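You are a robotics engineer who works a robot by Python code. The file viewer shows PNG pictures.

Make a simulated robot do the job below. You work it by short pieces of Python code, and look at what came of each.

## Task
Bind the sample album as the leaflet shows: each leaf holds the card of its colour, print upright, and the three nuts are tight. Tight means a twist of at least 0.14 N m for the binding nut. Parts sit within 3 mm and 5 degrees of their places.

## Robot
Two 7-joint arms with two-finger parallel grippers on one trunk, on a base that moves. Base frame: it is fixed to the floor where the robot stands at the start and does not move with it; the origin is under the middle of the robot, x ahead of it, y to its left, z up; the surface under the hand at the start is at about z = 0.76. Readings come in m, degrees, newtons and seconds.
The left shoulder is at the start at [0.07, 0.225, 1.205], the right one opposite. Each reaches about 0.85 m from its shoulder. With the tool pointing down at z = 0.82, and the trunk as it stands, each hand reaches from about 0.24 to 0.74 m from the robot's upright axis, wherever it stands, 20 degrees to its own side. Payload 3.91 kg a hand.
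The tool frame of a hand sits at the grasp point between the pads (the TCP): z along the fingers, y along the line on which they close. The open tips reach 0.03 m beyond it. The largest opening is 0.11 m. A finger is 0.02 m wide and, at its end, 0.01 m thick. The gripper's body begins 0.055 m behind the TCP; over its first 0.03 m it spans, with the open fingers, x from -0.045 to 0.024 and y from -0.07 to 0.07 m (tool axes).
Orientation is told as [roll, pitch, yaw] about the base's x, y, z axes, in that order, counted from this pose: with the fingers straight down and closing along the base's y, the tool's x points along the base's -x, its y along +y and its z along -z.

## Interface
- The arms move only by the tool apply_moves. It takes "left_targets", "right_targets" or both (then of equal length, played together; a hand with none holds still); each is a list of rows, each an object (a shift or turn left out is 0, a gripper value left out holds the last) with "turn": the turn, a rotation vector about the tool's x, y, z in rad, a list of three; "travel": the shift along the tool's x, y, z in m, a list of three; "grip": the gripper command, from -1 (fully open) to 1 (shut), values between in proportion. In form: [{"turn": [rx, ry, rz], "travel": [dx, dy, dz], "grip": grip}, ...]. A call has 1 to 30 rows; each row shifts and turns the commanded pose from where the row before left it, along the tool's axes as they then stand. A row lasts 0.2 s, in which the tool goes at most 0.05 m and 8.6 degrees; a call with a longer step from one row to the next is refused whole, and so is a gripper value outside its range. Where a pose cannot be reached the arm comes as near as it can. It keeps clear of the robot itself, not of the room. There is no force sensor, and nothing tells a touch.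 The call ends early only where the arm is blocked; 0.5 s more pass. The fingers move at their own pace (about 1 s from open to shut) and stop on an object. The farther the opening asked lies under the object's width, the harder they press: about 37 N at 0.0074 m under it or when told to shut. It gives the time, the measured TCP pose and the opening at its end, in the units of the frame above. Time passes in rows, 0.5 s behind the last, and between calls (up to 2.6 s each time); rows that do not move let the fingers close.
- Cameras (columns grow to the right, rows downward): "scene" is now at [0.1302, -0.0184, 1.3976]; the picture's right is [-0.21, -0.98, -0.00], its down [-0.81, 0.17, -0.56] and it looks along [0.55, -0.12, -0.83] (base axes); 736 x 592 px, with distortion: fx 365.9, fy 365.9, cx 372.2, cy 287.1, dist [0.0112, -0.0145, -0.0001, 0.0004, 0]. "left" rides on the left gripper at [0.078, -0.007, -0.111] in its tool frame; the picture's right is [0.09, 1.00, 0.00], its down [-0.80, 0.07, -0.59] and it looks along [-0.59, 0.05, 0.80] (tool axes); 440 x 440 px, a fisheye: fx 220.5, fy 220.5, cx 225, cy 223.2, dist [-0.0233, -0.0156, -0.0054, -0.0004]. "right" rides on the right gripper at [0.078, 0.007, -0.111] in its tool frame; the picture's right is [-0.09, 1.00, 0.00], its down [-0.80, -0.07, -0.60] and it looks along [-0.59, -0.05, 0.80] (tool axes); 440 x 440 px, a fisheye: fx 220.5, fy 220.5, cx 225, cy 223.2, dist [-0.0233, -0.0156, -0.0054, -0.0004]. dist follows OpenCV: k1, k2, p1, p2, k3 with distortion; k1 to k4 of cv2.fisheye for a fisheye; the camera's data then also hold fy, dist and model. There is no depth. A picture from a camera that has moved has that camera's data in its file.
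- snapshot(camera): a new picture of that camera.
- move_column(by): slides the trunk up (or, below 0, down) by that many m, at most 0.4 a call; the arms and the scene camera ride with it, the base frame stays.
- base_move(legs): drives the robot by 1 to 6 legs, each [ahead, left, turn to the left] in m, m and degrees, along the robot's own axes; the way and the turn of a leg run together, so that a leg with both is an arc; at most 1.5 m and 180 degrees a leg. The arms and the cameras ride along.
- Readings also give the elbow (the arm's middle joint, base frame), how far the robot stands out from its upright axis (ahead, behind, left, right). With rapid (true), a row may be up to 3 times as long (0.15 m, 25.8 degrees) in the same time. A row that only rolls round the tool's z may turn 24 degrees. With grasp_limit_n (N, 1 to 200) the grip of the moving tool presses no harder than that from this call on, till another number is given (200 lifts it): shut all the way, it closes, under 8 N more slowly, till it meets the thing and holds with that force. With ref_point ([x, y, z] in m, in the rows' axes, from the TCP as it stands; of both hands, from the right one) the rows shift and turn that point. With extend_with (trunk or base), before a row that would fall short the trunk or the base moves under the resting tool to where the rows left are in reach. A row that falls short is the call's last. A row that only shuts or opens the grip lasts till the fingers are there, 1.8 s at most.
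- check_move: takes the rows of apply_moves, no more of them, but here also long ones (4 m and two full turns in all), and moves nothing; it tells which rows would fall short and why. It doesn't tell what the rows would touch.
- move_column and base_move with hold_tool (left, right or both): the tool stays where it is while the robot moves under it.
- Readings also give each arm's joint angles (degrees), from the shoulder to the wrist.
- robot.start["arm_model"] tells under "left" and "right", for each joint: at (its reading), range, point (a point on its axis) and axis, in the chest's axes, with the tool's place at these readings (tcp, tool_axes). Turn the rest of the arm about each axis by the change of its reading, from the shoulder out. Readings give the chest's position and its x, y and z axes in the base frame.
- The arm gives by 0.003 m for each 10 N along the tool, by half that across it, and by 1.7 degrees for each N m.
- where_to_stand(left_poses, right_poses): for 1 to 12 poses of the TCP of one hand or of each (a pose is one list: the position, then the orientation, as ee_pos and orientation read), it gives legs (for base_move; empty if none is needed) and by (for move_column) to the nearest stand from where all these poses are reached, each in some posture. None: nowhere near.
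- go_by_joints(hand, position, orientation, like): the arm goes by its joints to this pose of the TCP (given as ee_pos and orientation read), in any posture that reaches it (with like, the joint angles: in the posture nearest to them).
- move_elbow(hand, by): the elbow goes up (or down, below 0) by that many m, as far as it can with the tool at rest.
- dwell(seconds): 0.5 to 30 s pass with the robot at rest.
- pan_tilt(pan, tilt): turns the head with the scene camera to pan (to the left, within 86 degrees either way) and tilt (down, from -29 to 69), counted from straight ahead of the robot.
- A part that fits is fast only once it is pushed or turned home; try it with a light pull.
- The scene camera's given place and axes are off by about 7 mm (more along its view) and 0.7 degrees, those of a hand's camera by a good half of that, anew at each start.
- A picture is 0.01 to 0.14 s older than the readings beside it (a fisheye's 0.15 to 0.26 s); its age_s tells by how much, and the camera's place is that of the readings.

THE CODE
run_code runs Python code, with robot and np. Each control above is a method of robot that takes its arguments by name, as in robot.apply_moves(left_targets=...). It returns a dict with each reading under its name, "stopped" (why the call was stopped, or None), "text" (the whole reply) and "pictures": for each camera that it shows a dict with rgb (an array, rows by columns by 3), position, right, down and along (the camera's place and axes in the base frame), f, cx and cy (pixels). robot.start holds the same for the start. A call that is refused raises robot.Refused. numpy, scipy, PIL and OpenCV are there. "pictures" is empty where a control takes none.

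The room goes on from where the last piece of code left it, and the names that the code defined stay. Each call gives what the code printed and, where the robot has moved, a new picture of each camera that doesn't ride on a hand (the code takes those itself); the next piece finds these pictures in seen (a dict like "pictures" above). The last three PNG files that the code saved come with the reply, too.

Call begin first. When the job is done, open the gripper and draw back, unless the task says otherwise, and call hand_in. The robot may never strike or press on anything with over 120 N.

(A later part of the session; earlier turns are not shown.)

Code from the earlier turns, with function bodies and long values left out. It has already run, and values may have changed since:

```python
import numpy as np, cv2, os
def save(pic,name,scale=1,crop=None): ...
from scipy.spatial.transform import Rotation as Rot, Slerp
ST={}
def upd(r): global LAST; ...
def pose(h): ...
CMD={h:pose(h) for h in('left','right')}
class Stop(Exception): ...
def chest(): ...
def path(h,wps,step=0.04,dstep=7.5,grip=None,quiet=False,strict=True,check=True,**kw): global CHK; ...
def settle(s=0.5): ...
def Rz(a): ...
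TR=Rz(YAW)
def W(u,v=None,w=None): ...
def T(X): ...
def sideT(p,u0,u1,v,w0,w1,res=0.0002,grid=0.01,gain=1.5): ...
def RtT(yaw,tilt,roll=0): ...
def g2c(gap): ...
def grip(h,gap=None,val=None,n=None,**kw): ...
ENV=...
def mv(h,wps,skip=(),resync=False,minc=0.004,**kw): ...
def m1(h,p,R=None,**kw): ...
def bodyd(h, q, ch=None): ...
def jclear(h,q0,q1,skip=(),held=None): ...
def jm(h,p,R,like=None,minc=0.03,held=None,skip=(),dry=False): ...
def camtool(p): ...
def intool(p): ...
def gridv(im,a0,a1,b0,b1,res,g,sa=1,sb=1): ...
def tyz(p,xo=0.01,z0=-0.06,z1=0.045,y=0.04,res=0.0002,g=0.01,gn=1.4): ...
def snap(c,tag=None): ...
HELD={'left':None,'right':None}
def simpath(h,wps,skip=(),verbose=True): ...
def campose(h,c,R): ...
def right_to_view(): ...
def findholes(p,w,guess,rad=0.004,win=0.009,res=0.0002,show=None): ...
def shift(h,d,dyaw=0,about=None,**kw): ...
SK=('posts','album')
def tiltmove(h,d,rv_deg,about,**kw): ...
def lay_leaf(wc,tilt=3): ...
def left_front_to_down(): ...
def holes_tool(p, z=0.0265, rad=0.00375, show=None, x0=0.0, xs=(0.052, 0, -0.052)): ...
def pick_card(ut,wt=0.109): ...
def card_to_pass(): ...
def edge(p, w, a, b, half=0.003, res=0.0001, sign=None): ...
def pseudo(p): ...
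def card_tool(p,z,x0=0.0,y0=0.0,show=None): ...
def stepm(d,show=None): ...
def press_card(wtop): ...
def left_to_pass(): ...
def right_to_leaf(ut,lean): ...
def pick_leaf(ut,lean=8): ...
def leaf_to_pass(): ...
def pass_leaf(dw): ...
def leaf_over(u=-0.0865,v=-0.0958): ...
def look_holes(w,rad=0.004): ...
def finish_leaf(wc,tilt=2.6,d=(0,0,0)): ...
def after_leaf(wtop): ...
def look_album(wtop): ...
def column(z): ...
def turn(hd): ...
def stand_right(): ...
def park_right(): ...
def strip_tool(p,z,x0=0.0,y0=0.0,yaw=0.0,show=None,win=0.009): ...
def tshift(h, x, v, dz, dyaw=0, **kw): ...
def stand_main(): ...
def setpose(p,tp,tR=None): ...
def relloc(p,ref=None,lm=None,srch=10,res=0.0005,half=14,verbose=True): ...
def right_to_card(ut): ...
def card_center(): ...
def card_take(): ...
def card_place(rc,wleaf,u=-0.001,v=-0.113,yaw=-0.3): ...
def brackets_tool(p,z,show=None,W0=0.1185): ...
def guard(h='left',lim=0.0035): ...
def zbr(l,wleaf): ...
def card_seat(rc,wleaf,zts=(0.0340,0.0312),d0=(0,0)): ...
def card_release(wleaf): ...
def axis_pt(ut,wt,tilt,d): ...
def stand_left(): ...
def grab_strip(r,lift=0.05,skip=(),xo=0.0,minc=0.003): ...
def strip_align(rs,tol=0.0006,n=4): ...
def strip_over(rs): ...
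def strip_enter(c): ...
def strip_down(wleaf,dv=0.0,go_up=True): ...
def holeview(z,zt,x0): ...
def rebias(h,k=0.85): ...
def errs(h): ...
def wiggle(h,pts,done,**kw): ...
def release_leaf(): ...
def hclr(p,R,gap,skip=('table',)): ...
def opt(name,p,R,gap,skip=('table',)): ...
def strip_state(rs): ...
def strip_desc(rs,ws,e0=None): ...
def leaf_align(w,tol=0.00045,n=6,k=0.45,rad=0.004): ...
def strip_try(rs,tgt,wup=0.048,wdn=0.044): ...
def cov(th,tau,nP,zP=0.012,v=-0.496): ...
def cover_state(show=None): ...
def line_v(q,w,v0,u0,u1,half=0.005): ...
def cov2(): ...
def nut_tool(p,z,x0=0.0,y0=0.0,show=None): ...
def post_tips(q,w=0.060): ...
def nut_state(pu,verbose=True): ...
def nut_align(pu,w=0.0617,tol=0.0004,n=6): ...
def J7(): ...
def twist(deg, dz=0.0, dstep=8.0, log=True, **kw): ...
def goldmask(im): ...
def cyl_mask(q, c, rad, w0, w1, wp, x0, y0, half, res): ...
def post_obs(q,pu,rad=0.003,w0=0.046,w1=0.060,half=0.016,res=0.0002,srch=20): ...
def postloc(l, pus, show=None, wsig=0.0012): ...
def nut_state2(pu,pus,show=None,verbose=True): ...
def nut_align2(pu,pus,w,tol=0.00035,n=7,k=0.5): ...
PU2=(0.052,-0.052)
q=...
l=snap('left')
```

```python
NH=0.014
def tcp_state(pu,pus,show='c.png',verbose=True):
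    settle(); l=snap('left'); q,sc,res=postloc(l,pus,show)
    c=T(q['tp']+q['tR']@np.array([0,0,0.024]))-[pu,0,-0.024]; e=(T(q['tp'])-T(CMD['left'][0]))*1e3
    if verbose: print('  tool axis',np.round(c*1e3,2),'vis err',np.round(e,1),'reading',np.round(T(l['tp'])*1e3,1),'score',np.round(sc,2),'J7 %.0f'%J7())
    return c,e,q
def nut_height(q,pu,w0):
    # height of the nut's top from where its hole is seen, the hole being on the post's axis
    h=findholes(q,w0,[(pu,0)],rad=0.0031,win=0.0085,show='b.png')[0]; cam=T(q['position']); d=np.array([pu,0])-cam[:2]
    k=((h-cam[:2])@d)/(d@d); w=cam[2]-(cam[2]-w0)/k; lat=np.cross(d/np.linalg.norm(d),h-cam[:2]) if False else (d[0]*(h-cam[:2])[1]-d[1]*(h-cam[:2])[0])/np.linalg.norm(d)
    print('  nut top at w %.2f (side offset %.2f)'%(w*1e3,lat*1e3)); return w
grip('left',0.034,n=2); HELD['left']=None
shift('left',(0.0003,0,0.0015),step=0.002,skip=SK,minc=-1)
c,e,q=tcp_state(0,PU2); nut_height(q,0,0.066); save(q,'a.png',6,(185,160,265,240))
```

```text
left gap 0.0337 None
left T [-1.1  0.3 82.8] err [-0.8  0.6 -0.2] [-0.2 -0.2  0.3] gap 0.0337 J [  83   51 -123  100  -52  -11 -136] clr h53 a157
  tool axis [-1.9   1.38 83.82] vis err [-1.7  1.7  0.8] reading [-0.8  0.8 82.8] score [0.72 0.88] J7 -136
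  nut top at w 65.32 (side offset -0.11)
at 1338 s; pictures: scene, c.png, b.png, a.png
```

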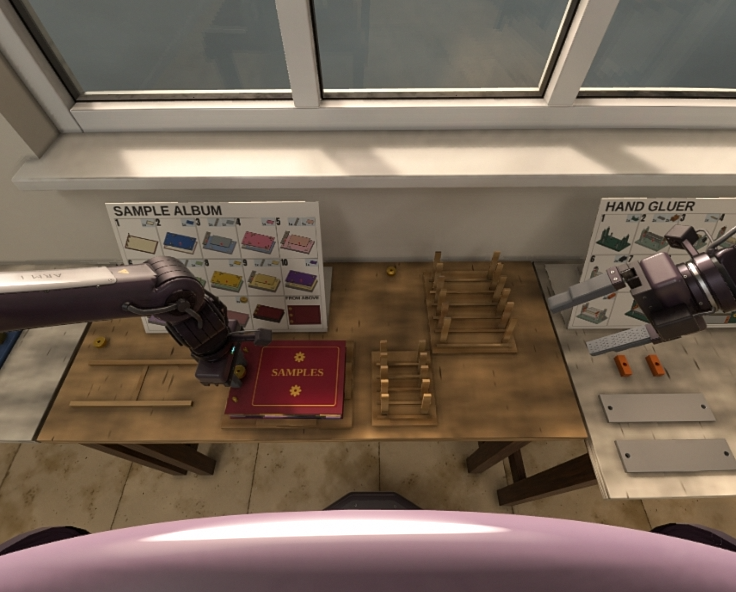

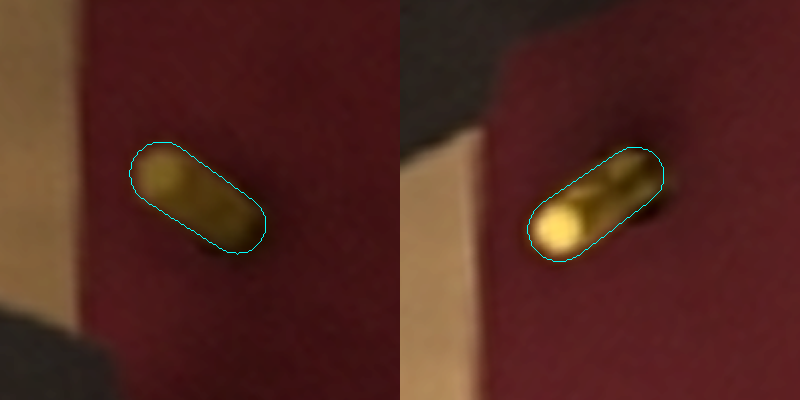

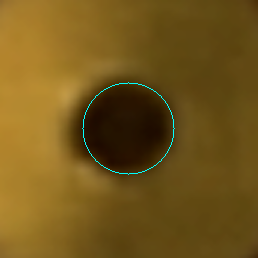

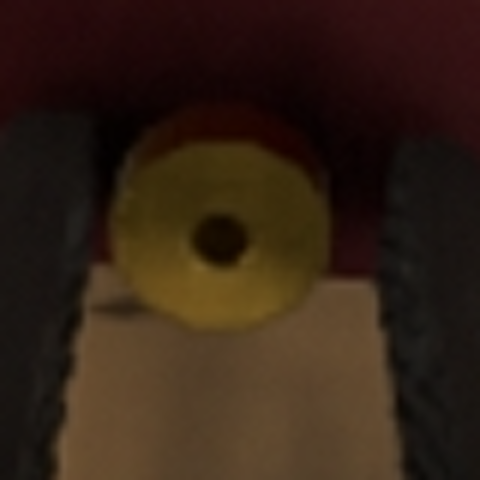

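```python
def heading(): 
    x=CMD['left'][1][:,0]@TR; return np.degrees(np.arctan2(x[1],x[0]))
def tcp_align(pu,pus,w,tol=0.0005,n=5,k=0.55):
    for i in range(n):
        c,e,q=tcp_state(pu,pus); d=-c[:2]
        if np.linalg.norm(d)<tol and abs(c[2]-w)<0.0012: break
        if np.linalg.norm(d)>0.005: raise Stop('off')
        shift('left',(d[0]*k,d[1]*k,(w-c[2])*0.6 if abs(c[2]-w)>0.0007 else 0),step=0.002,skip=SK,minc=-1); guard('left',0.0045)
    return c,e,q
shift('left',(0.0007,-0.0006,0.0),step=0.002,skip=SK,minc=-1)
twist(-182,dstep=20); c,e,q=tcp_state(0,PU2); nut_height(q,0,0.0655)
twist(-98,dstep=20); print(heading())
c,e,q=tcp_align(0,PU2,0.0825); nut_height(q,0,0.0655); save(q,'a.png',6,(185,160,265,240))
```

```text
left T [-0.8 -0.1 83.9] err [-1.2  0.8  0.9] [-0.1 -0.2  0.3] gap 0.0337 J [  83   51 -123  100  -52  -11 -136] clr h53 a156
  twist -182 J [ 61.1  54.8 -93.7  96.4 -63.9 -19.3  37.6] w 83.0 cmd 83.0 err [ 0.1  0.2 -0. ] rot [0.2  0.1  0.32] gap 0.0337
  tool axis [-0.15 -0.3  83.61] vis err [-0.5  0.5  0.6] reading [ 0.   0.1 83.4] score [0.88 0.9 ] J7 37
  nut top at w 66.58 (side offset 0.20)
  twist  -98 J [ 52.5  55.  -81.6  96.1 -68.6 -23.  132.9] w 82.2 cmd 83.0 err [-0.5  0.5 -0.8] rot [0.28 0.14 0.12] gap 0.0337
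-172.00000000000006
  tool axis [ 0.51  0.39 81.59] vis err [ 0.1  1.2 -1.5] reading [ 0.1  0.5 82.5] score [0.87 0.92] J7 133
left T [-0.  -0.  81.8] err [-0.1  1.1 -1.8] [ 0.3  0.  -0.1] gap 0.0337 J [ 52  55 -82  96 -68 -23 133] clr h54 a155
  tool axis [ 0.3   1.05 81.58] vis err [ 0.2  2.1 -2. ] reading [-0.   0.6 82.4] score [0.91 0.94] J7 133
left T [-0.3 -0.7 82.5] err [-0.2  1.  -1.6] [ 0.3  0.  -0.1] gap 0.0337 J [ 52  55 -82  96 -69 -23 133] clr h54 a156
  tool axis [ 0.25  0.26 81.85] vis err [ 0.3  1.8 -2.3] reading [ 0.2 -0.  83.2] score [0.88 0.92] J7 133
  nut top at w 66.50 (side offset -0.01)
at 1345 s; pictures: scene, c.png, b.png, a.png
```

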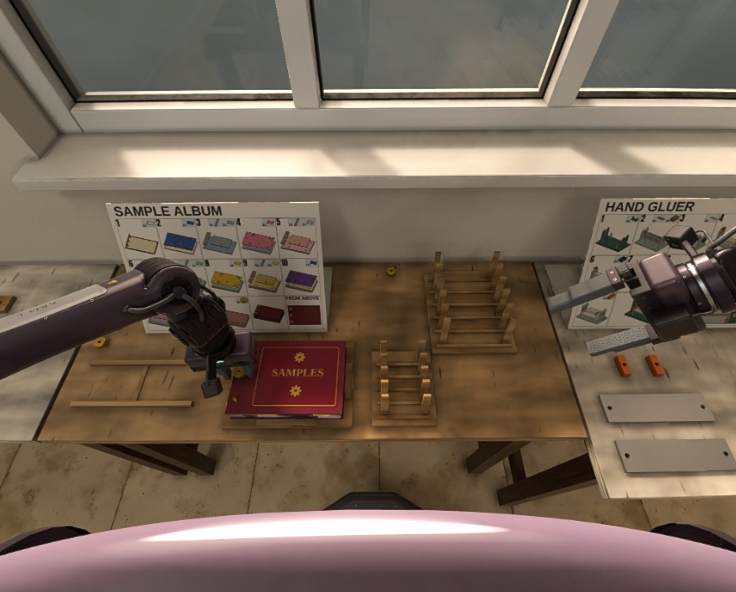

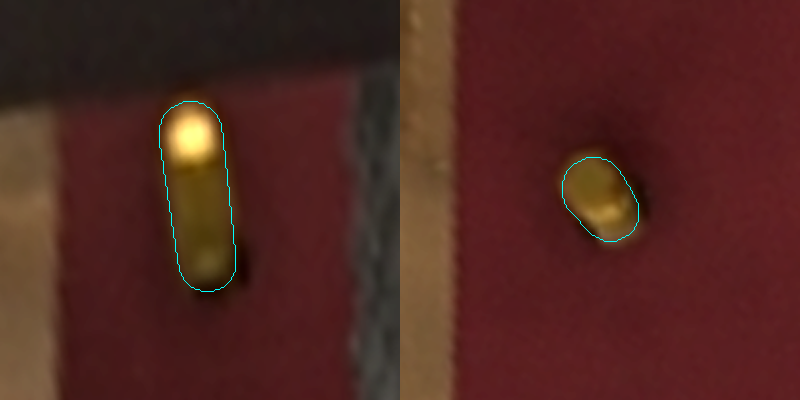

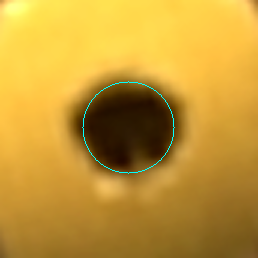

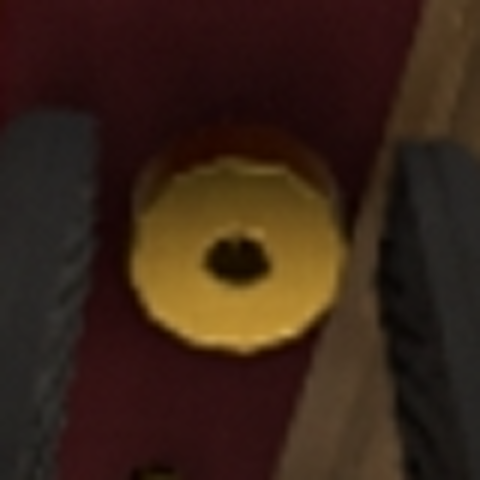

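```python
grip('left',val=1,n=4,grasp_limit_n=12)
shift('left',(0,0,-0.001),step=0.002,skip=SK,minc=-1)
for i in range(6):
    twist(47,0.0002); guard('left',0.0045)
c,e,q=tcp_state(0,PU2); nut_height(q,0,0.065); save(q,'a.png',6,(185,160,265,240))
```

```text
left gap 0.0229 None
left T [ 0.  -0.6 82.3] err [ 0.1  1.  -0.8] [-0.1 -0.  -0.1] gap 0.0229 J [ 52  56 -82  96 -68 -23 132] clr h53 a156
  twist   47 J [ 57.1  55.5 -88.   96.6 -65.8 -20.9  87. ] w 83.3 cmd 82.9 err [-0.1  1.5  0.4] rot [ 0.08 -0.06 -0.08] gap 0.0224
  twist   47 J [ 61.8  55.3 -94.6  97.1 -63.2 -19.1  41.7] w 83.1 cmd 82.7 err [0.1 1.3 0.4] rot [ 0.11 -0.19  0.22] gap 0.0229
  twist   47 J [ 65.6  54.6 -99.7  97.2 -61.7 -17.9  -3.7] w 82.5 cmd 82.5 err [ 0.9  2.1 -0. ] rot [ 0.29 -0.27  0.02] gap 0.0227
  twist   47 J [  71.7   54.1 -107.7   98.3  -58.6  -15.4  -48.7] w 81.8 cmd 82.3 err [ 2.   0.7 -0.5] rot [-0.   -0.3  -0.08] gap 0.0227
  twist   47 J [  77.2   52.6 -115.4   98.7  -55.5  -13.1  -93.3] w 81.8 cmd 82.1 err [ 1.4  0.6 -0.3] rot [ 0.14 -0.15  0.12] gap 0.0227
  twist   47 J [  82.4   50.8 -122.7   99.1  -52.1  -10.4 -138. ] w 82.3 cmd 81.9 err [-1.1  1.1  0.4] rot [-0.1   0.01  0.22] gap 0.0227
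  tool axis [ 0.05 -0.94 82.41] vis err [0.1 0.8 0.5] reading [-0.8 -0.1 82.4] score [0.86 0.89] J7 -138
  nut top at w 64.25 (side offset 0.15)
at 1357 s; pictures: scene, c.png, b.png, a.png
```

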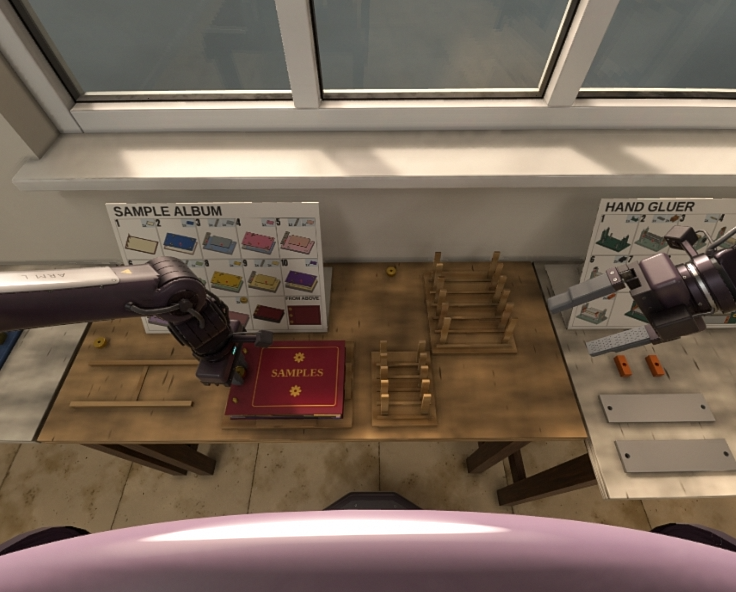

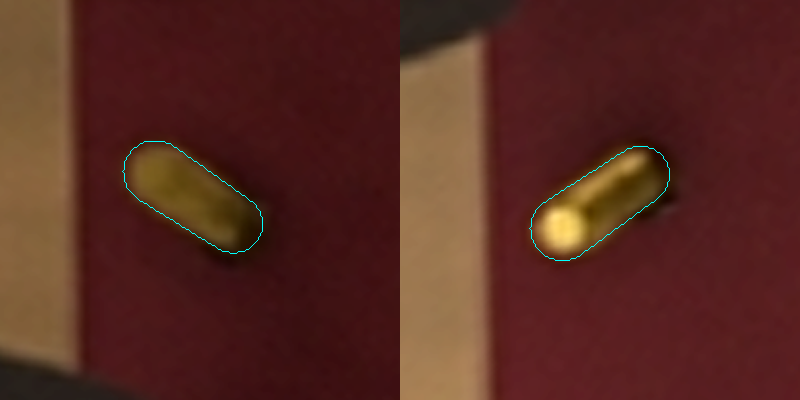

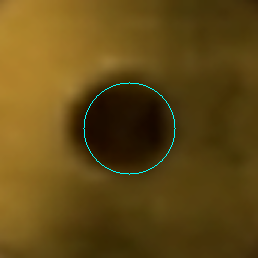

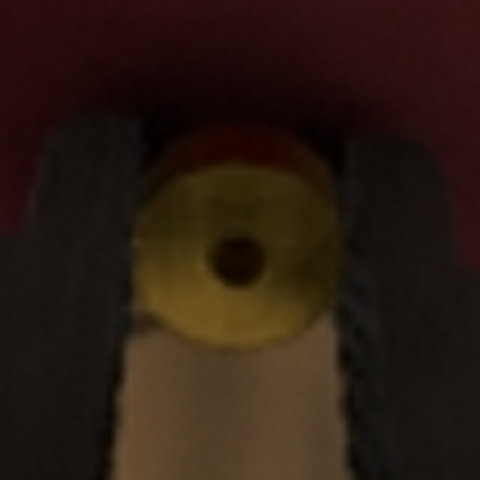

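```python
def stroke(pu,pus,wtcp,F=12,feed=0.0002,n=6,deg=47,back=282,press=0.0008,stop=0.9,wnut=0.064):
    grip('left',0.034,n=1)
    twist(-back,dstep=20,log=False)
    c,e,q=tcp_align(pu,pus,wtcp,tol=0.0007,n=4); nut_height(q,pu,wnut)
    grip('left',val=1,n=3,grasp_limit_n=F)
    if press: shift('left',(0,0,-press),step=0.002,skip=SK,minc=-1)
    done=0
    for i in range(n):
        e,rv=twist(deg,feed); guard('left',0.005); done+=deg
        if rv[2]>stop: print('RESISTS'); break
    return done
d=stroke(0,PU2,0.0812)
c,e,q=tcp_state(0,PU2); nut_height(q,0,0.063); save(q,'a.png',6,(185,160,265,240))
```

```text
left gap 0.0336 None
  tool axis [ 1.76  0.04 81.79] vis err [ 1.8  1.6 -0.1] reading [-0.3 -0.1 82.7] score [0.92 0.93] J7 133
left T [-1.4 -1.6 84.7] err [-0.3  0.1  2.8] [0.2 0.  0.2] gap 0.0336 J [ 52  55 -82  96 -68 -23 133] clr h52 a156
  tool axis [ 0.69 -0.81 82.53] vis err [1.7 0.8 0.6] reading [-1.8 -0.1 84.4] score [0.88 0.91] J7 133
left T [-1.4 -0.1 81.4] err [-0.   1.2  0.3] [0.2 0.  0.2] gap 0.0336 J [ 52  55 -82  96 -68 -23 133] clr h51 a156
  tool axis [ 0.58 -0.   81.85] vis err [2.  1.2 0.7] reading [-1.9  0.8 82.6] score [0.86 0.93] J7 133
  nut top at w 66.20 (side offset 0.26)
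left gap 0.0241 None
left T [-1.9 -1.5 82.5] err [-0.5 -0.2  2.2] [ 0.  -0.2  0. ] gap 0.0241 J [ 52  55 -82  97 -68 -23 133] clr h50 a153
  twist   47 J [ 56.8  55.2 -88.   96.6 -66.  -21.4  87.4] w 82.2 cmd 80.1 err [-0.2  0.4  2.1] rot [0.28 0.03 0.02] gap 0.0228
  twist   47 J [ 62.4  55.2 -95.2  97.5 -63.7 -19.2  42.2] w 81.7 cmd 79.9 err [-0.9  1.7  1.8] rot [ 0.31 -0.08 -0.08] gap 0.0228
  twist   47 J [  66.    55.2 -100.1   98.   -61.3  -17.9   -3.8] w 80.9 cmd 79.7 err [1.6 0.7 1.2] rot [ 0.16 -0.42  0.02] gap 0.0228
  twist   47 J [  70.8   54.2 -106.9   98.1  -58.3  -15.7  -48.8] w 82.4 cmd 79.5 err [1.3 0.3 2.9] rot [ 0.   -0.5   0.42] gap 0.0228
  twist   47 J [  76.2   52.8 -114.6   98.5  -55.1  -13.5  -93.9] w 81.8 cmd 79.3 err [ 0.  -0.5  2.5] rot [-0.16 -0.42  0.02] gap 0.0228
  twist   47 J [  82.    50.8 -122.7   99.1  -51.7  -10.8 -137.8] w 81.8 cmd 79.1 err [ 0.9 -0.6  2.7] rot [-0.21 -0.09  0.42] gap 0.0228
  tool axis [ 0.02 -0.74 81.97] vis err [1.3 0.6 2.8] reading [-0.4 -2.  82.2] score [0.89 0.94] J7 -138
  nut top at w 63.29 (side offset 0.12)
at 1377 s; pictures: scene, c.png, b.png, a.png
```

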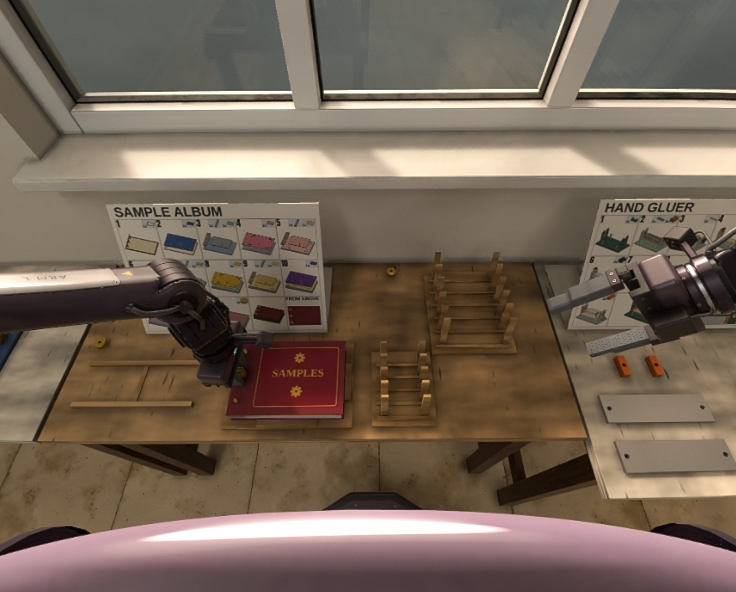

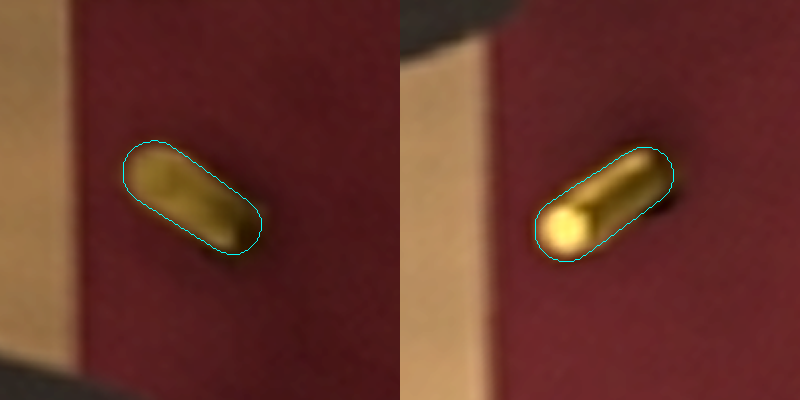

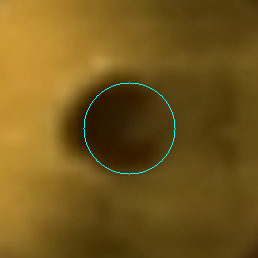

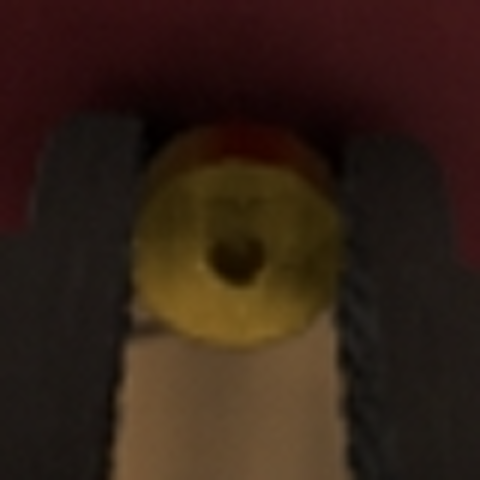

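```python
shift('left',(0.0005,0.0003,0.0027),step=0.001,skip=SK,minc=-1); c,e,q=tcp_state(0,PU2); nut_height(q,0,0.063)
shift('left',(0,0,0.002),step=0.001,skip=SK,minc=-1); c,e,q=tcp_state(0,PU2); nut_height(q,0,0.063)
shift('left',(0,0,-0.002),step=0.001,skip=SK,minc=-1); c,e,q=tcp_state(0,PU2); nut_height(q,0,0.063)
```

```text
left T [-1.4 -1.1 82.8] err [-0.5 -0.1  1. ] [-0.2  0.   0.5] gap 0.0228 J [  82   51 -123   99  -52  -11 -138] clr h52 a155
  tool axis [ 0.11 -0.8  82.17] vis err [1.  0.3 0.3] reading [-1.2 -0.9 83. ] score [0.87 0.88] J7 -138
  nut top at w 63.53 (side offset 0.00)
left T [-1.2 -2.6 84.2] err [-0.3 -1.7  0.4] [-0.2  0.   0.5] gap 0.0228 J [  82   51 -123  100  -52  -11 -138] clr h54 a157
  tool axis [ 0.13 -0.91 82.59] vis err [ 1.   0.1 -1.3] reading [-1.6 -1.2 85.2] score [0.9  0.92] J7 -138
  nut top at w 63.65 (side offset -0.01)
left T [-1.2 -2.7 84.4] err [-0.3 -1.8  2.6] [-0.2  0.   0.5] gap 0.0228 J [  82   51 -123   99  -52  -11 -138] clr h52 a156
  tool axis [ 0.14 -0.85 82.51] vis err [1.  0.2 0.7] reading [-1.6 -1.  84.6] score [0.84 0.89] J7 -138
  nut top at w 63.71 (side offset -0.01)
at 1381 s; pictures: scene, c.png, b.png
```

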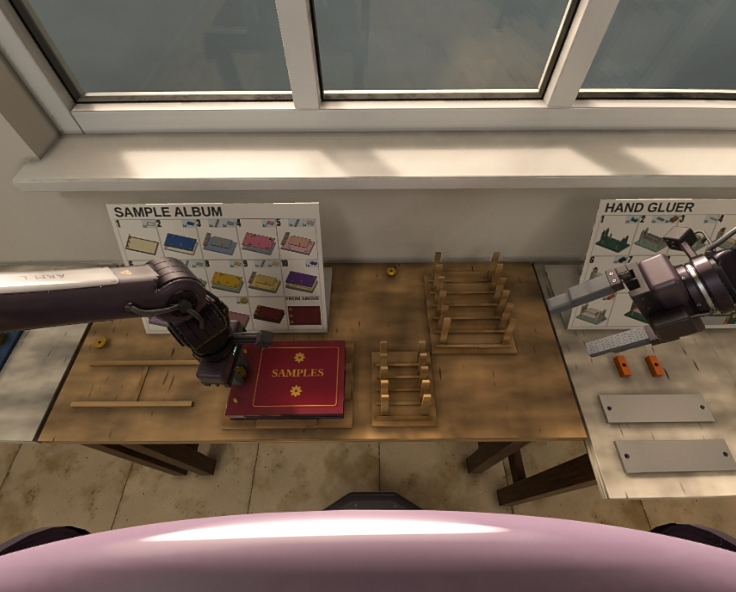

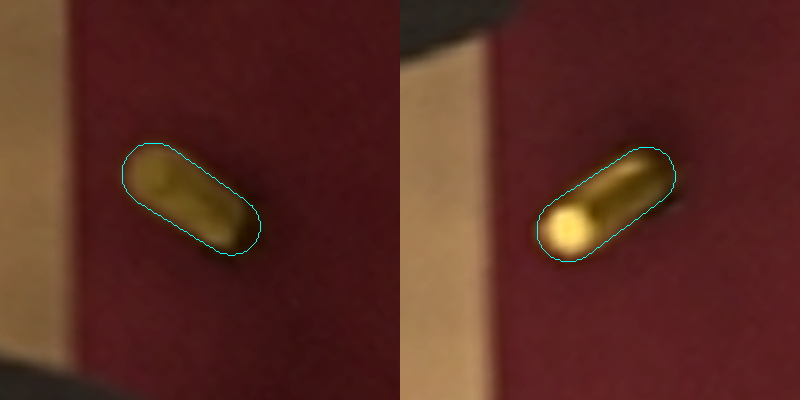

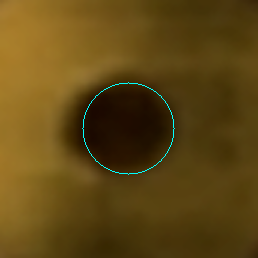

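```python
shift('left',(0,0,-0.0015),step=0.001,skip=SK,minc=-1); c,e,q=tcp_state(0,PU2)
for wt in (0.0805,0.0798):
    d=stroke(0,PU2,wt,feed=0.00013,press=0.0003)
    c,e,q=tcp_state(0,PU2); nut_height(q,0,0.063)
    if d<280: break
save(q,'a.png',6,(185,160,265,240))
```

```text
left T [-0.9 -1.3 83. ] err [-0.  -0.3  2.7] [ 0.2 -0.1  0.3] gap 0.0228 J [  82   51 -123   99  -52  -11 -138] clr h50 a155
  tool axis [-0.08 -0.65 82.32] vis err [0.8 0.4 2. ] reading [-1.2 -0.8 83. ] score [0.88 0.93] J7 -138
left gap 0.0335 None
  tool axis [ 0.86 -0.51 82.87] vis err [1.8 0.4 2.5] reading [-1.4 -1.3 84.9] score [0.9  0.94] J7 134
left T [-2.1 -0.7 81.3] err [-0.7 -0.   2.4] [0.2 0.1 0.2] gap 0.0335 J [ 53  55 -82  96 -68 -23 133] clr h49 a155
  tool axis [ 0.78  0.22 81.31] vis err [2.2 0.8 2.4] reading [-2.5 -0.6 82.2] score [0.85 0.95] J7 133
left T [-1.6 -1.3 81.8] err [ 0.2 -0.5  3.4] [0.2 0.1 0.2] gap 0.0335 J [ 53  55 -82  96 -68 -23 133] clr h48 a154
  tool axis [ 0.48 -0.53 81.29] vis err [2.3 0.2 2.9] reading [-2.2 -1.  82.2] score [0.85 0.94] J7 133
left T [-1.5 -2.  82.1] err [ 0.6 -1.5  4.1] [0.2 0.1 0.2] gap 0.0335 J [ 53  55 -82  96 -68 -23 133] clr h48 a154
  tool axis [ 0.42 -0.48 80.19] vis err [ 2.5 -0.   2.2] reading [-1.4 -1.  81.8] score [0.81 0.96] J7 133
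  nut top at w 65.94 (side offset 0.65)
left gap 0.0237 None
left T [-0.8 -0.2 80.4] err [1.2 0.4 2.7] [ 0.1 -0.1  0.2] gap 0.0237 J [ 52  55 -82  96 -68 -23 133] clr h48 a153
  twist   47 J [ 57.   55.5 -88.4  96.9 -65.3 -21.4  87.1] w 79.9 cmd 77.5 err [0.2 0.3 2.4] rot [ 0.17 -0.27 -0.08] gap 0.023
  twist   47 J [ 62.   55.3 -95.   97.2 -63.1 -19.2  42.1] w 80.9 cmd 77.4 err [-0.7  1.3  3.5] rot [0.2  0.01 0.42] gap 0.023
  twist   47 J [  65.7   54.9 -100.1   97.5  -61.2  -18.    -3.5] w 80.4 cmd 77.3 err [1.9 1.5 3.1] rot [ 0.3  -0.41  0.32] gap 0.023
  twist   47 J [  70.9   54.2 -107.1   98.1  -58.3  -15.8  -48.7] w 81.2 cmd 77.1 err [2.6 0.  4.1] rot [ 0.1  -0.4   0.42] gap 0.023
  twist   47 J [  76.3   52.9 -114.7   98.8  -54.9  -13.8  -93.4] w 80.2 cmd 77.0 err [ 1.5 -1.   3.2] rot [-0.09 -0.63  0.42] gap 0.023
  twist   47 J [  81.9   50.6 -122.8   99.   -51.7  -11.1 -137.8] w 79.6 cmd 76.9 err [ 1.7 -2.4  2.7] rot [ 0.09 -0.21  0.22] gap 0.023
  tool axis [-0.12 -1.25 81.09] vis err [ 1.9 -0.8  4.2] reading [-1.5 -2.  80.5] score [0.9  0.91] J7 -138
  nut top at w 62.96 (side offset 0.31)
left gap 0.0339 None
  tool axis [ 0.17  0.46 79.71] vis err [2.2 1.  2.8] reading [-1.9 -0.2 80.6] score [0.85 0.95] J7 133
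  nut top at w 65.35 (side offset 0.74)
left gap 0.0242 None
left T [-2.3 -0.5 79.3] err [-0.2 -0.   2.7] [ 0.1 -0.1  0.5] gap 0.0242 J [ 52  55 -82  96 -68 -23 133] clr h47 a153
  twist   47 J [ 55.7  55.7 -86.7  96.7 -65.7 -21.3  86.8] w 80.7 cmd 76.5 err [0.5 0.9 4.2] rot [-0.28 -0.03  0.52] gap 0.0227
  twist   47 J [ 60.4  55.5 -93.2  97.  -63.3 -19.7  41.2] w 80.6 cmd 76.3 err [0.8 1.1 4.3] rot [ 0.01 -0.2   0.22] gap 0.0227
  twist   47 J [  65.6   55.1 -100.2   97.5  -60.8  -17.4   -3.8] w 79.8 cmd 76.2 err [0.6 0.4 3.6] rot [-0.14 -0.15  0.62] gap 0.0227
  twist   47 J [  71.2   54.  -107.7   97.8  -58.3  -15.4  -48.6] w 79.7 cmd 76.1 err [ 0.8 -0.1  3.6] rot [ 0.1  -0.1   0.52] gap 0.0227
  twist   47 J [  77.7   52.9 -116.2   99.2  -54.7  -13.1  -93.1] w 80.6 cmd 75.9 err [0.4 0.2 4.7] rot [-0.16 -0.56  0.32] gap 0.0227
  twist   47 J [  82.3   50.5 -123.6   98.7  -51.   -10.5 -137.7] w 80.6 cmd 75.8 err [0.2 0.3 4.8] rot [ 0.   -0.    0.42] gap 0.0227
  tool axis [ 0.02  0.11 80.21] vis err [2.1 0.6 4.4] reading [-1.7  0.3 80.6] score [0.86 0.94] J7 -138
  nut top at w 62.49 (side offset 0.12)
at 1420 s; pictures: scene, c.png, b.png, a.png
```

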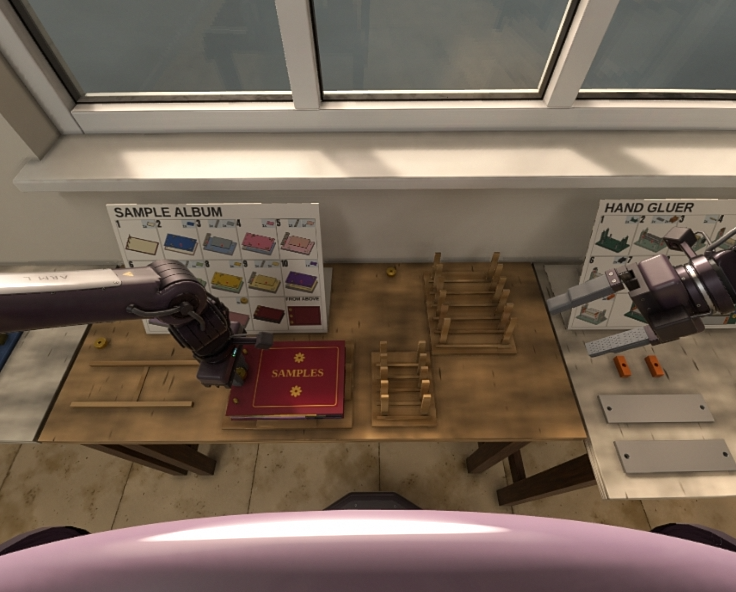

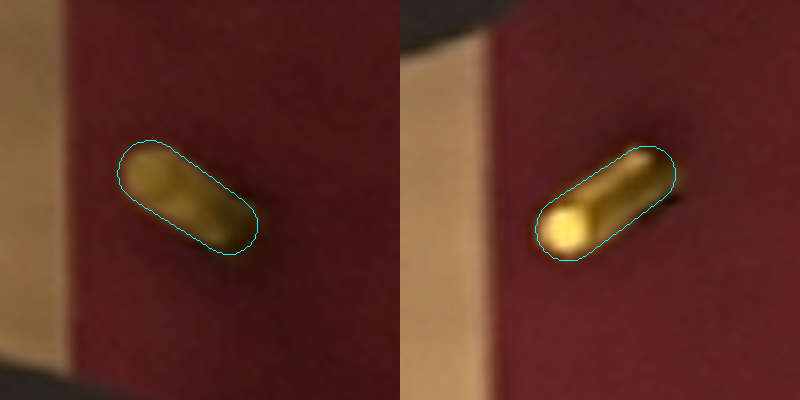

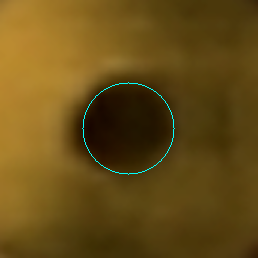

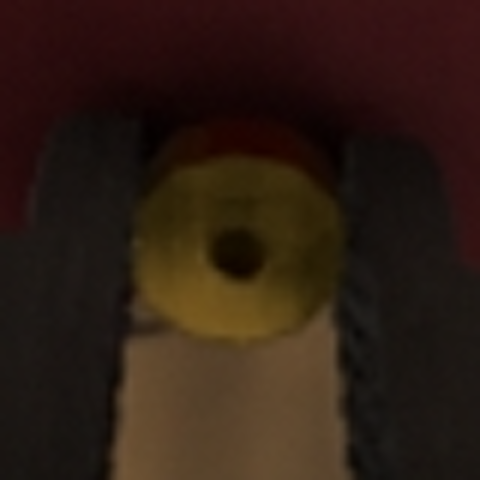

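```python
def stroke(pu,pus,wtcp,F=12,feed=0.0001,n=6,deg=47,back=282,press=0.0005,stop=0.9,wnut=0.063,log=False,loc_=None):
    upd(robot.apply_moves(left_targets=[{'grip':g2c(0.034)},{}]))
    twist(-back,dstep=20,log=False)
    for i in range(3):
        c,e,q=(loc_ or tcp_state)(pu,pus,verbose=False); d=-c[:2]
        if i==0: # re-zero my record of the commanded pose
            p_,R_=CMD['left']; rv=Rot.from_matrix(q['tR']@R_.T).as_rotvec(); CMD['left']=(p_+0.8*(pose('left')[0]-p_),Rot.from_rotvec(0.5*rv).as_matrix()@R_)
        if np.linalg.norm(d)<0.0007 and abs(c[2]-wtcp)<0.0012: break
        if np.linalg.norm(d)>0.005: raise Stop('off')
        p_,R_=CMD['left']; path('left',[(p_+TR@np.array([d[0]*0.6,d[1]*0.6,(wtcp-c[2])*0.7]),R_)],step=0.002,quiet=True,check=False)
    print('stroke: axis',np.round(c*1e3,1),end=' '); wn=nut_height(q,pu,wnut)
    upd(robot.apply_moves(left_targets=[{'grip':1},{},{},{}],grasp_limit_n=F)); g0=ST['left_finger_gap']
    L=[]; res=False
    for i in range(n):
        e,rv=twist(deg,feed+(press if i==0 else 0),log=log); L.append((ST['left_finger_gap']*1e3,rv[2],e[2])); guard('left',0.006)
        if rv[2]>stop or (i>0 and L[-1][0]>min(x[0] for x in L)+0.6): res=True; break
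    L=np.array(L); print('   gap %.1f'%(g0*1e3),L[:,0].round(1),'lag',L[:,1].round(1),'dz',L[:,2].round(1),'RESISTS' if res else '')
    return (i+1)*deg,res,wn
back=282; wt=0.0795
for k in range(4):
    back,res,wn=stroke(0,PU2,wt,back=back); wt=max(wt-0.0005,0.0785)
    if res: break
c,e,q=tcp_state(0,PU2); nut_height(q,0,0.061); save(q,'a.png',6,(185,160,265,240))
```

```text
stroke: axis [ 0.2  0.1 80. ]   nut top at w 65.09 (side offset 1.07)
   gap 24.1 [22.9 22.9 22.9 23.  23.  24.3] lag [0.1 0.6 0.2 0.5 0.3 0.5] dz [2.  0.2 1.4 0.8 0.9 2.1] RESISTS
  tool axis [ 0.07  1.17 79.74] vis err [2.7 1.8 1.2] reading [-1.8  0.6 80.5] score [0.85 0.91] J7 -138
  nut top at w 61.86 (side offset 0.04)
at 1437 s; pictures: scene, c.png, b.png, a.png
```

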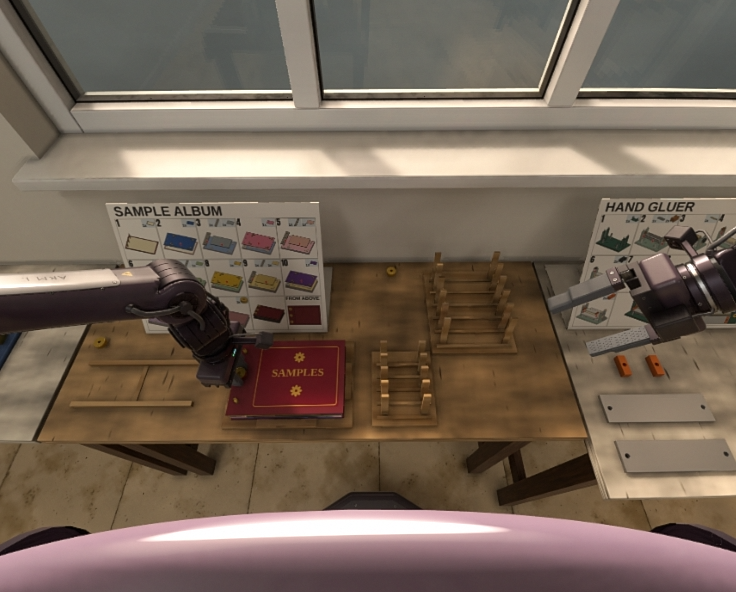

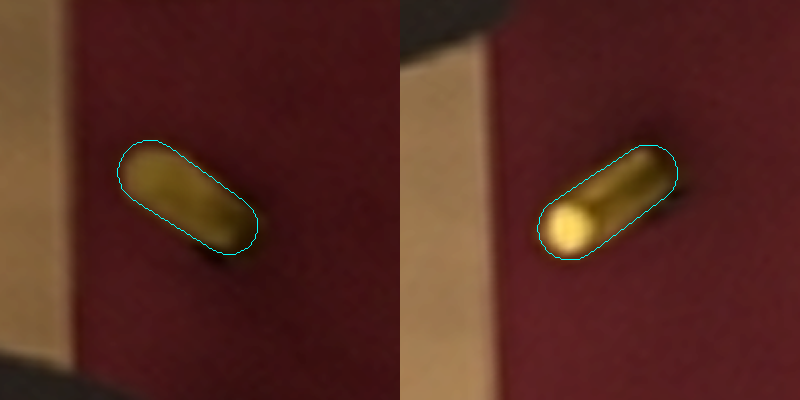

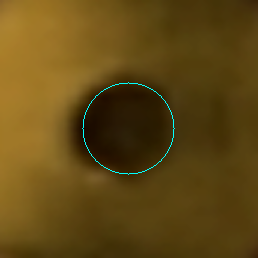

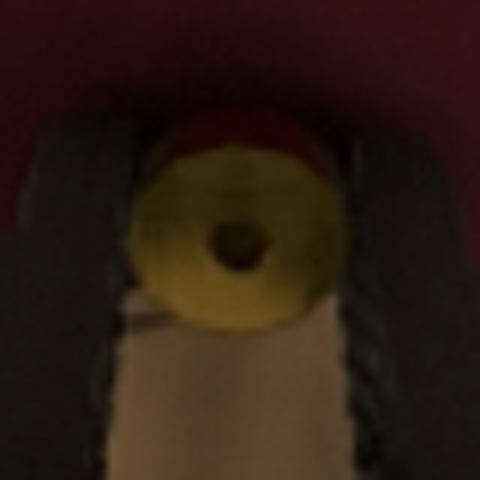

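```python
grip('left',0.036,n=1)
twist(-184,dstep=20); rebias('left')
c,e,q=tcp_state(0,PU2); nut_height(q,0,0.061); save(q,'a.png',6,(185,160,265,240))
ENV['posts']=([-0.065,-0.013,0],[0.065,0.013,0.066])
shift('left',(0,0,0.04),step=0.01,skip=SK,minc=-1)
q0=np.array(ST['left_joint angles']); ch=chest()
for hd in (90,120,135):
    for tl in (-45,-55):
        p=(0.055*np.cos(np.radians(hd)),0.06*np.sin(np.radians(hd)),0.065); opt('hd%d t%d'%(hd,tl),p,RtT(hd,tl,0),0.11,skip=())
```

```text
left gap 0.0361 None
  twist -184 J [ 60.6  55.4 -93.5  97.  -63.4 -19.6  37.9] w 79.9 cmd 78.5 err [-0.2  0.6  1.4] rot [-0.09 -0.19  0.66] gap 0.0361
rebias left [-0.1  0.9  2.1]
  tool axis [-1.   -0.03 80.33] vis err [ 1.7 -0.1 -0. ] reading [-2.7  0.1 80.7] score [0.89 0.93] J7 38
  nut top at w 63.03 (side offset 0.26)
left T [ -2.4   0.1 119.2] err [ 0.4  0.1 -1.2] [-0.1 -0.1  0. ] gap 0.0361 J [ 65  58 -93 103 -69 -18  42] clr h70 a187
hd90 t-45 {'table': 37, 'posts': 19, 'album': 4} ik 0.0000 mg 36 [ 48  62 -86  69 -48  39   5] arm 141 table
hd90 t-55 {'table': 40, 'posts': 17, 'album': 6} ik 0.0000 mg 37 [ 48  58 -90  59 -47  54   1] arm 116 table
hd120 t-45 {'table': 37, 'posts': -4, 'album': -10} ik 0.0000 mg 51 [ 30  77 -83  93 -10  22  40] arm 141 table
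hd120 t-55 {'table': 40, 'posts': -5, 'album': -7} ik 0.0000 mg 57 [ 26  75 -83  87   1  33  42] arm 116 table
hd135 t-45 {'table': 37, 'posts': 3, 'album': -10} ik 0.0000 mg 43 [ 24  79 -84 101   4   9  51] arm 130 album
hd135 t-55 {'table': 40, 'posts': -1, 'album': -7} ik 0.0000 mg 48 [ 20  77 -85  96  17  18  52] arm 120 table
at 1443 s; pictures: scene, c.png, b.png, a.png
```

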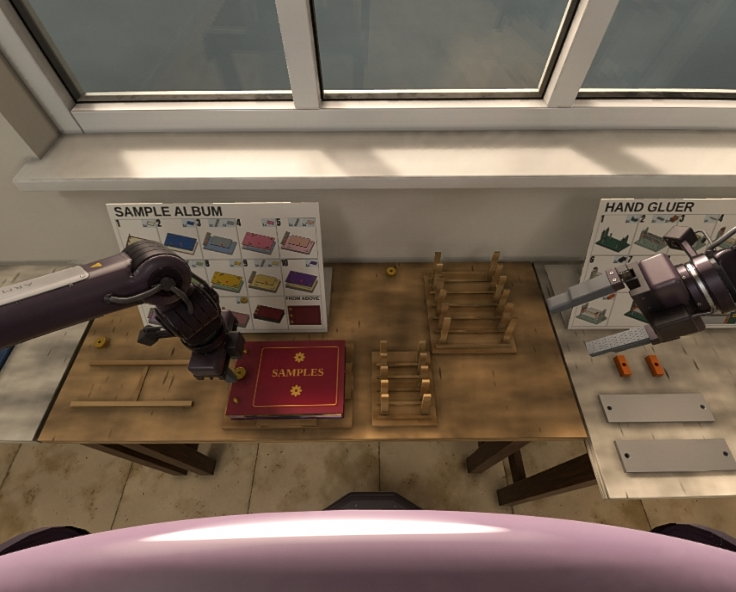

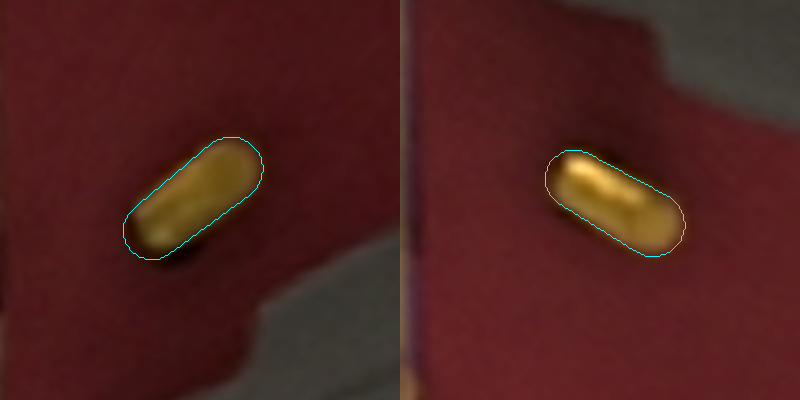

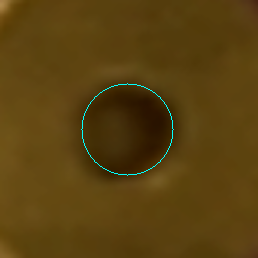

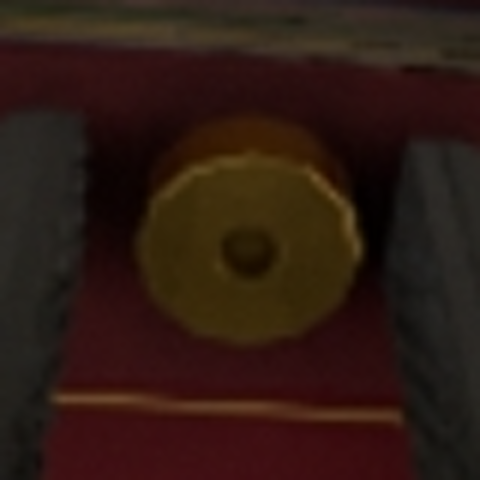

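```python
def side_view(u=0.0,name='b.png'):
    grip('left',0.11,n=1)
    mv('left',[(W(u,0.05,0.12),RtT(90,-25,0)),(W(u,0.068,0.062),RtT(90,-55,0))],step=0.02,dstep=6,minc=0.006); settle()
    l=snap('left'); print(T(l['position']))
    save(sideT(l,-0.09,0.09,0.0,-0.005,0.075,res=0.000125,grid=0.005,gain=1.6),name); return l
l=side_view(); save(l,'a.png',4,(100,100,350,280))
```

```text
left gap 0.1096 None
left T [-1.1 69.3 62. ] err [-1.1  1.3 -0. ] [-0.   0.2 -0.1] gap 0.1096 J [ 49  58 -94  58 -45  56   2] clr h7 a113
[-0.0057  0.2022  0.0615]
at 1448 s; pictures: scene, b.png, a.png
```

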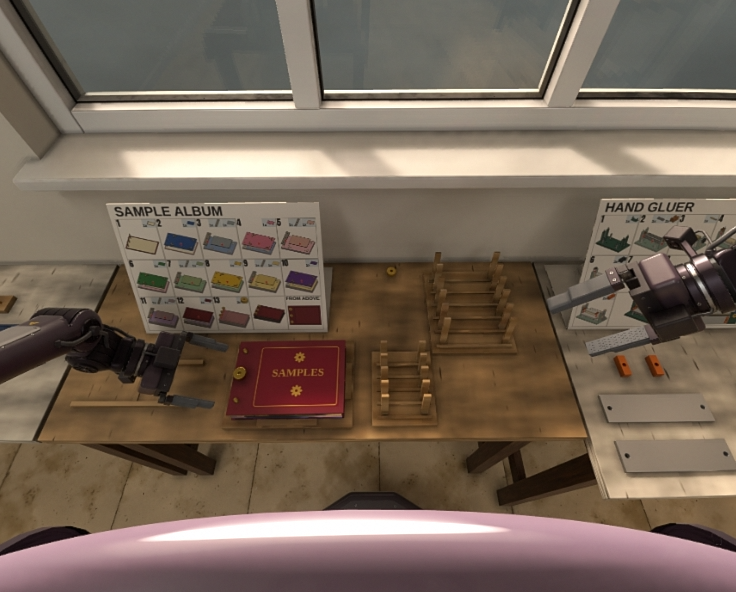

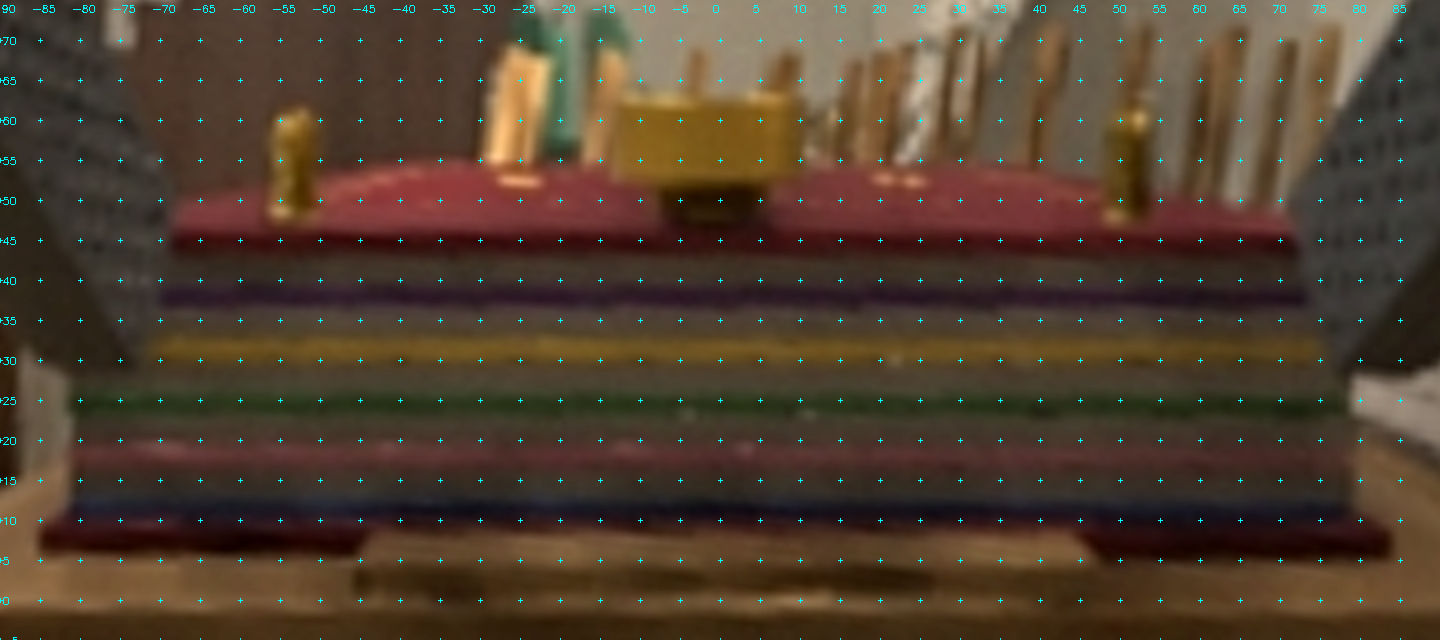

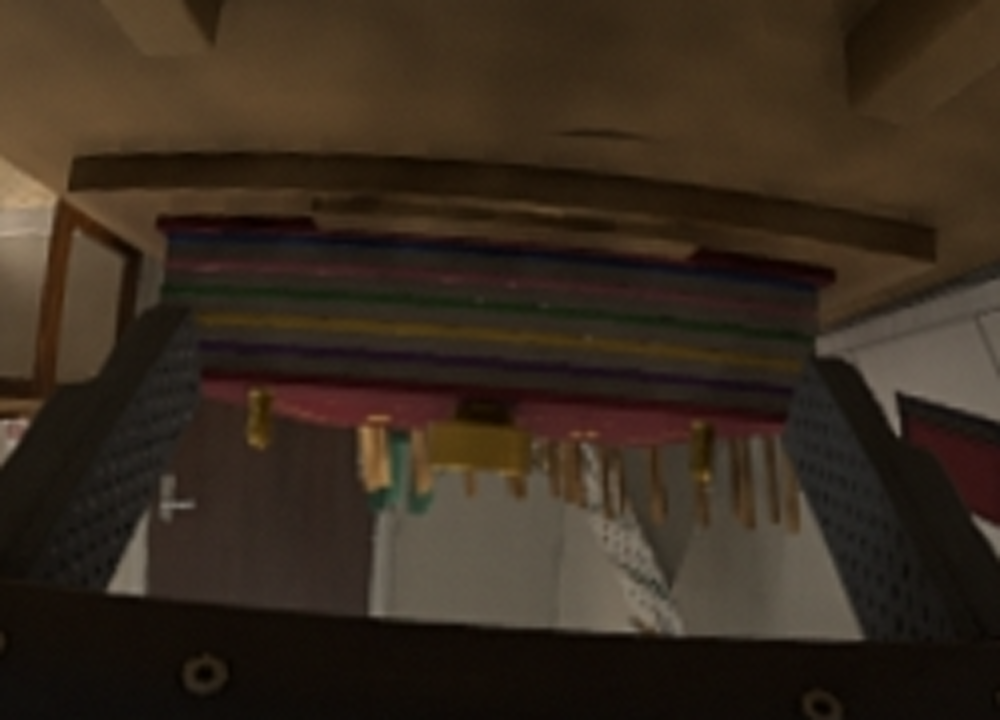

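```python
mv('left',[(W(0,0.06,0.09),RtT(90,-62,0)),(W(0,0.008,0.09),RtT(90,-68,0))],step=0.012,dstep=4,minc=0.002); settle()
l=snap('left'); print(T(l['position']))
save(sideT(l,-0.025,0.025,0.0,0.036,0.070,res=0.00005,grid=0.005,gain=3),'b.png')
save(sideT(l,-0.09,0.09,0.0,0.0,0.075,res=0.000125,grid=0.005,gain=2),'c.png')
```

```text
left T [ 0.3  7.3 89.6] err [ 0.3 -0.7 -0.4] [ 0.1  0.2 -0. ] gap 0.1096 J [ 44  57 -86  63 -43  62   5] clr h3 a104
[-0.0051  0.1371  0.0604]
at 1450 s; pictures: scene, b.png, c.png
```

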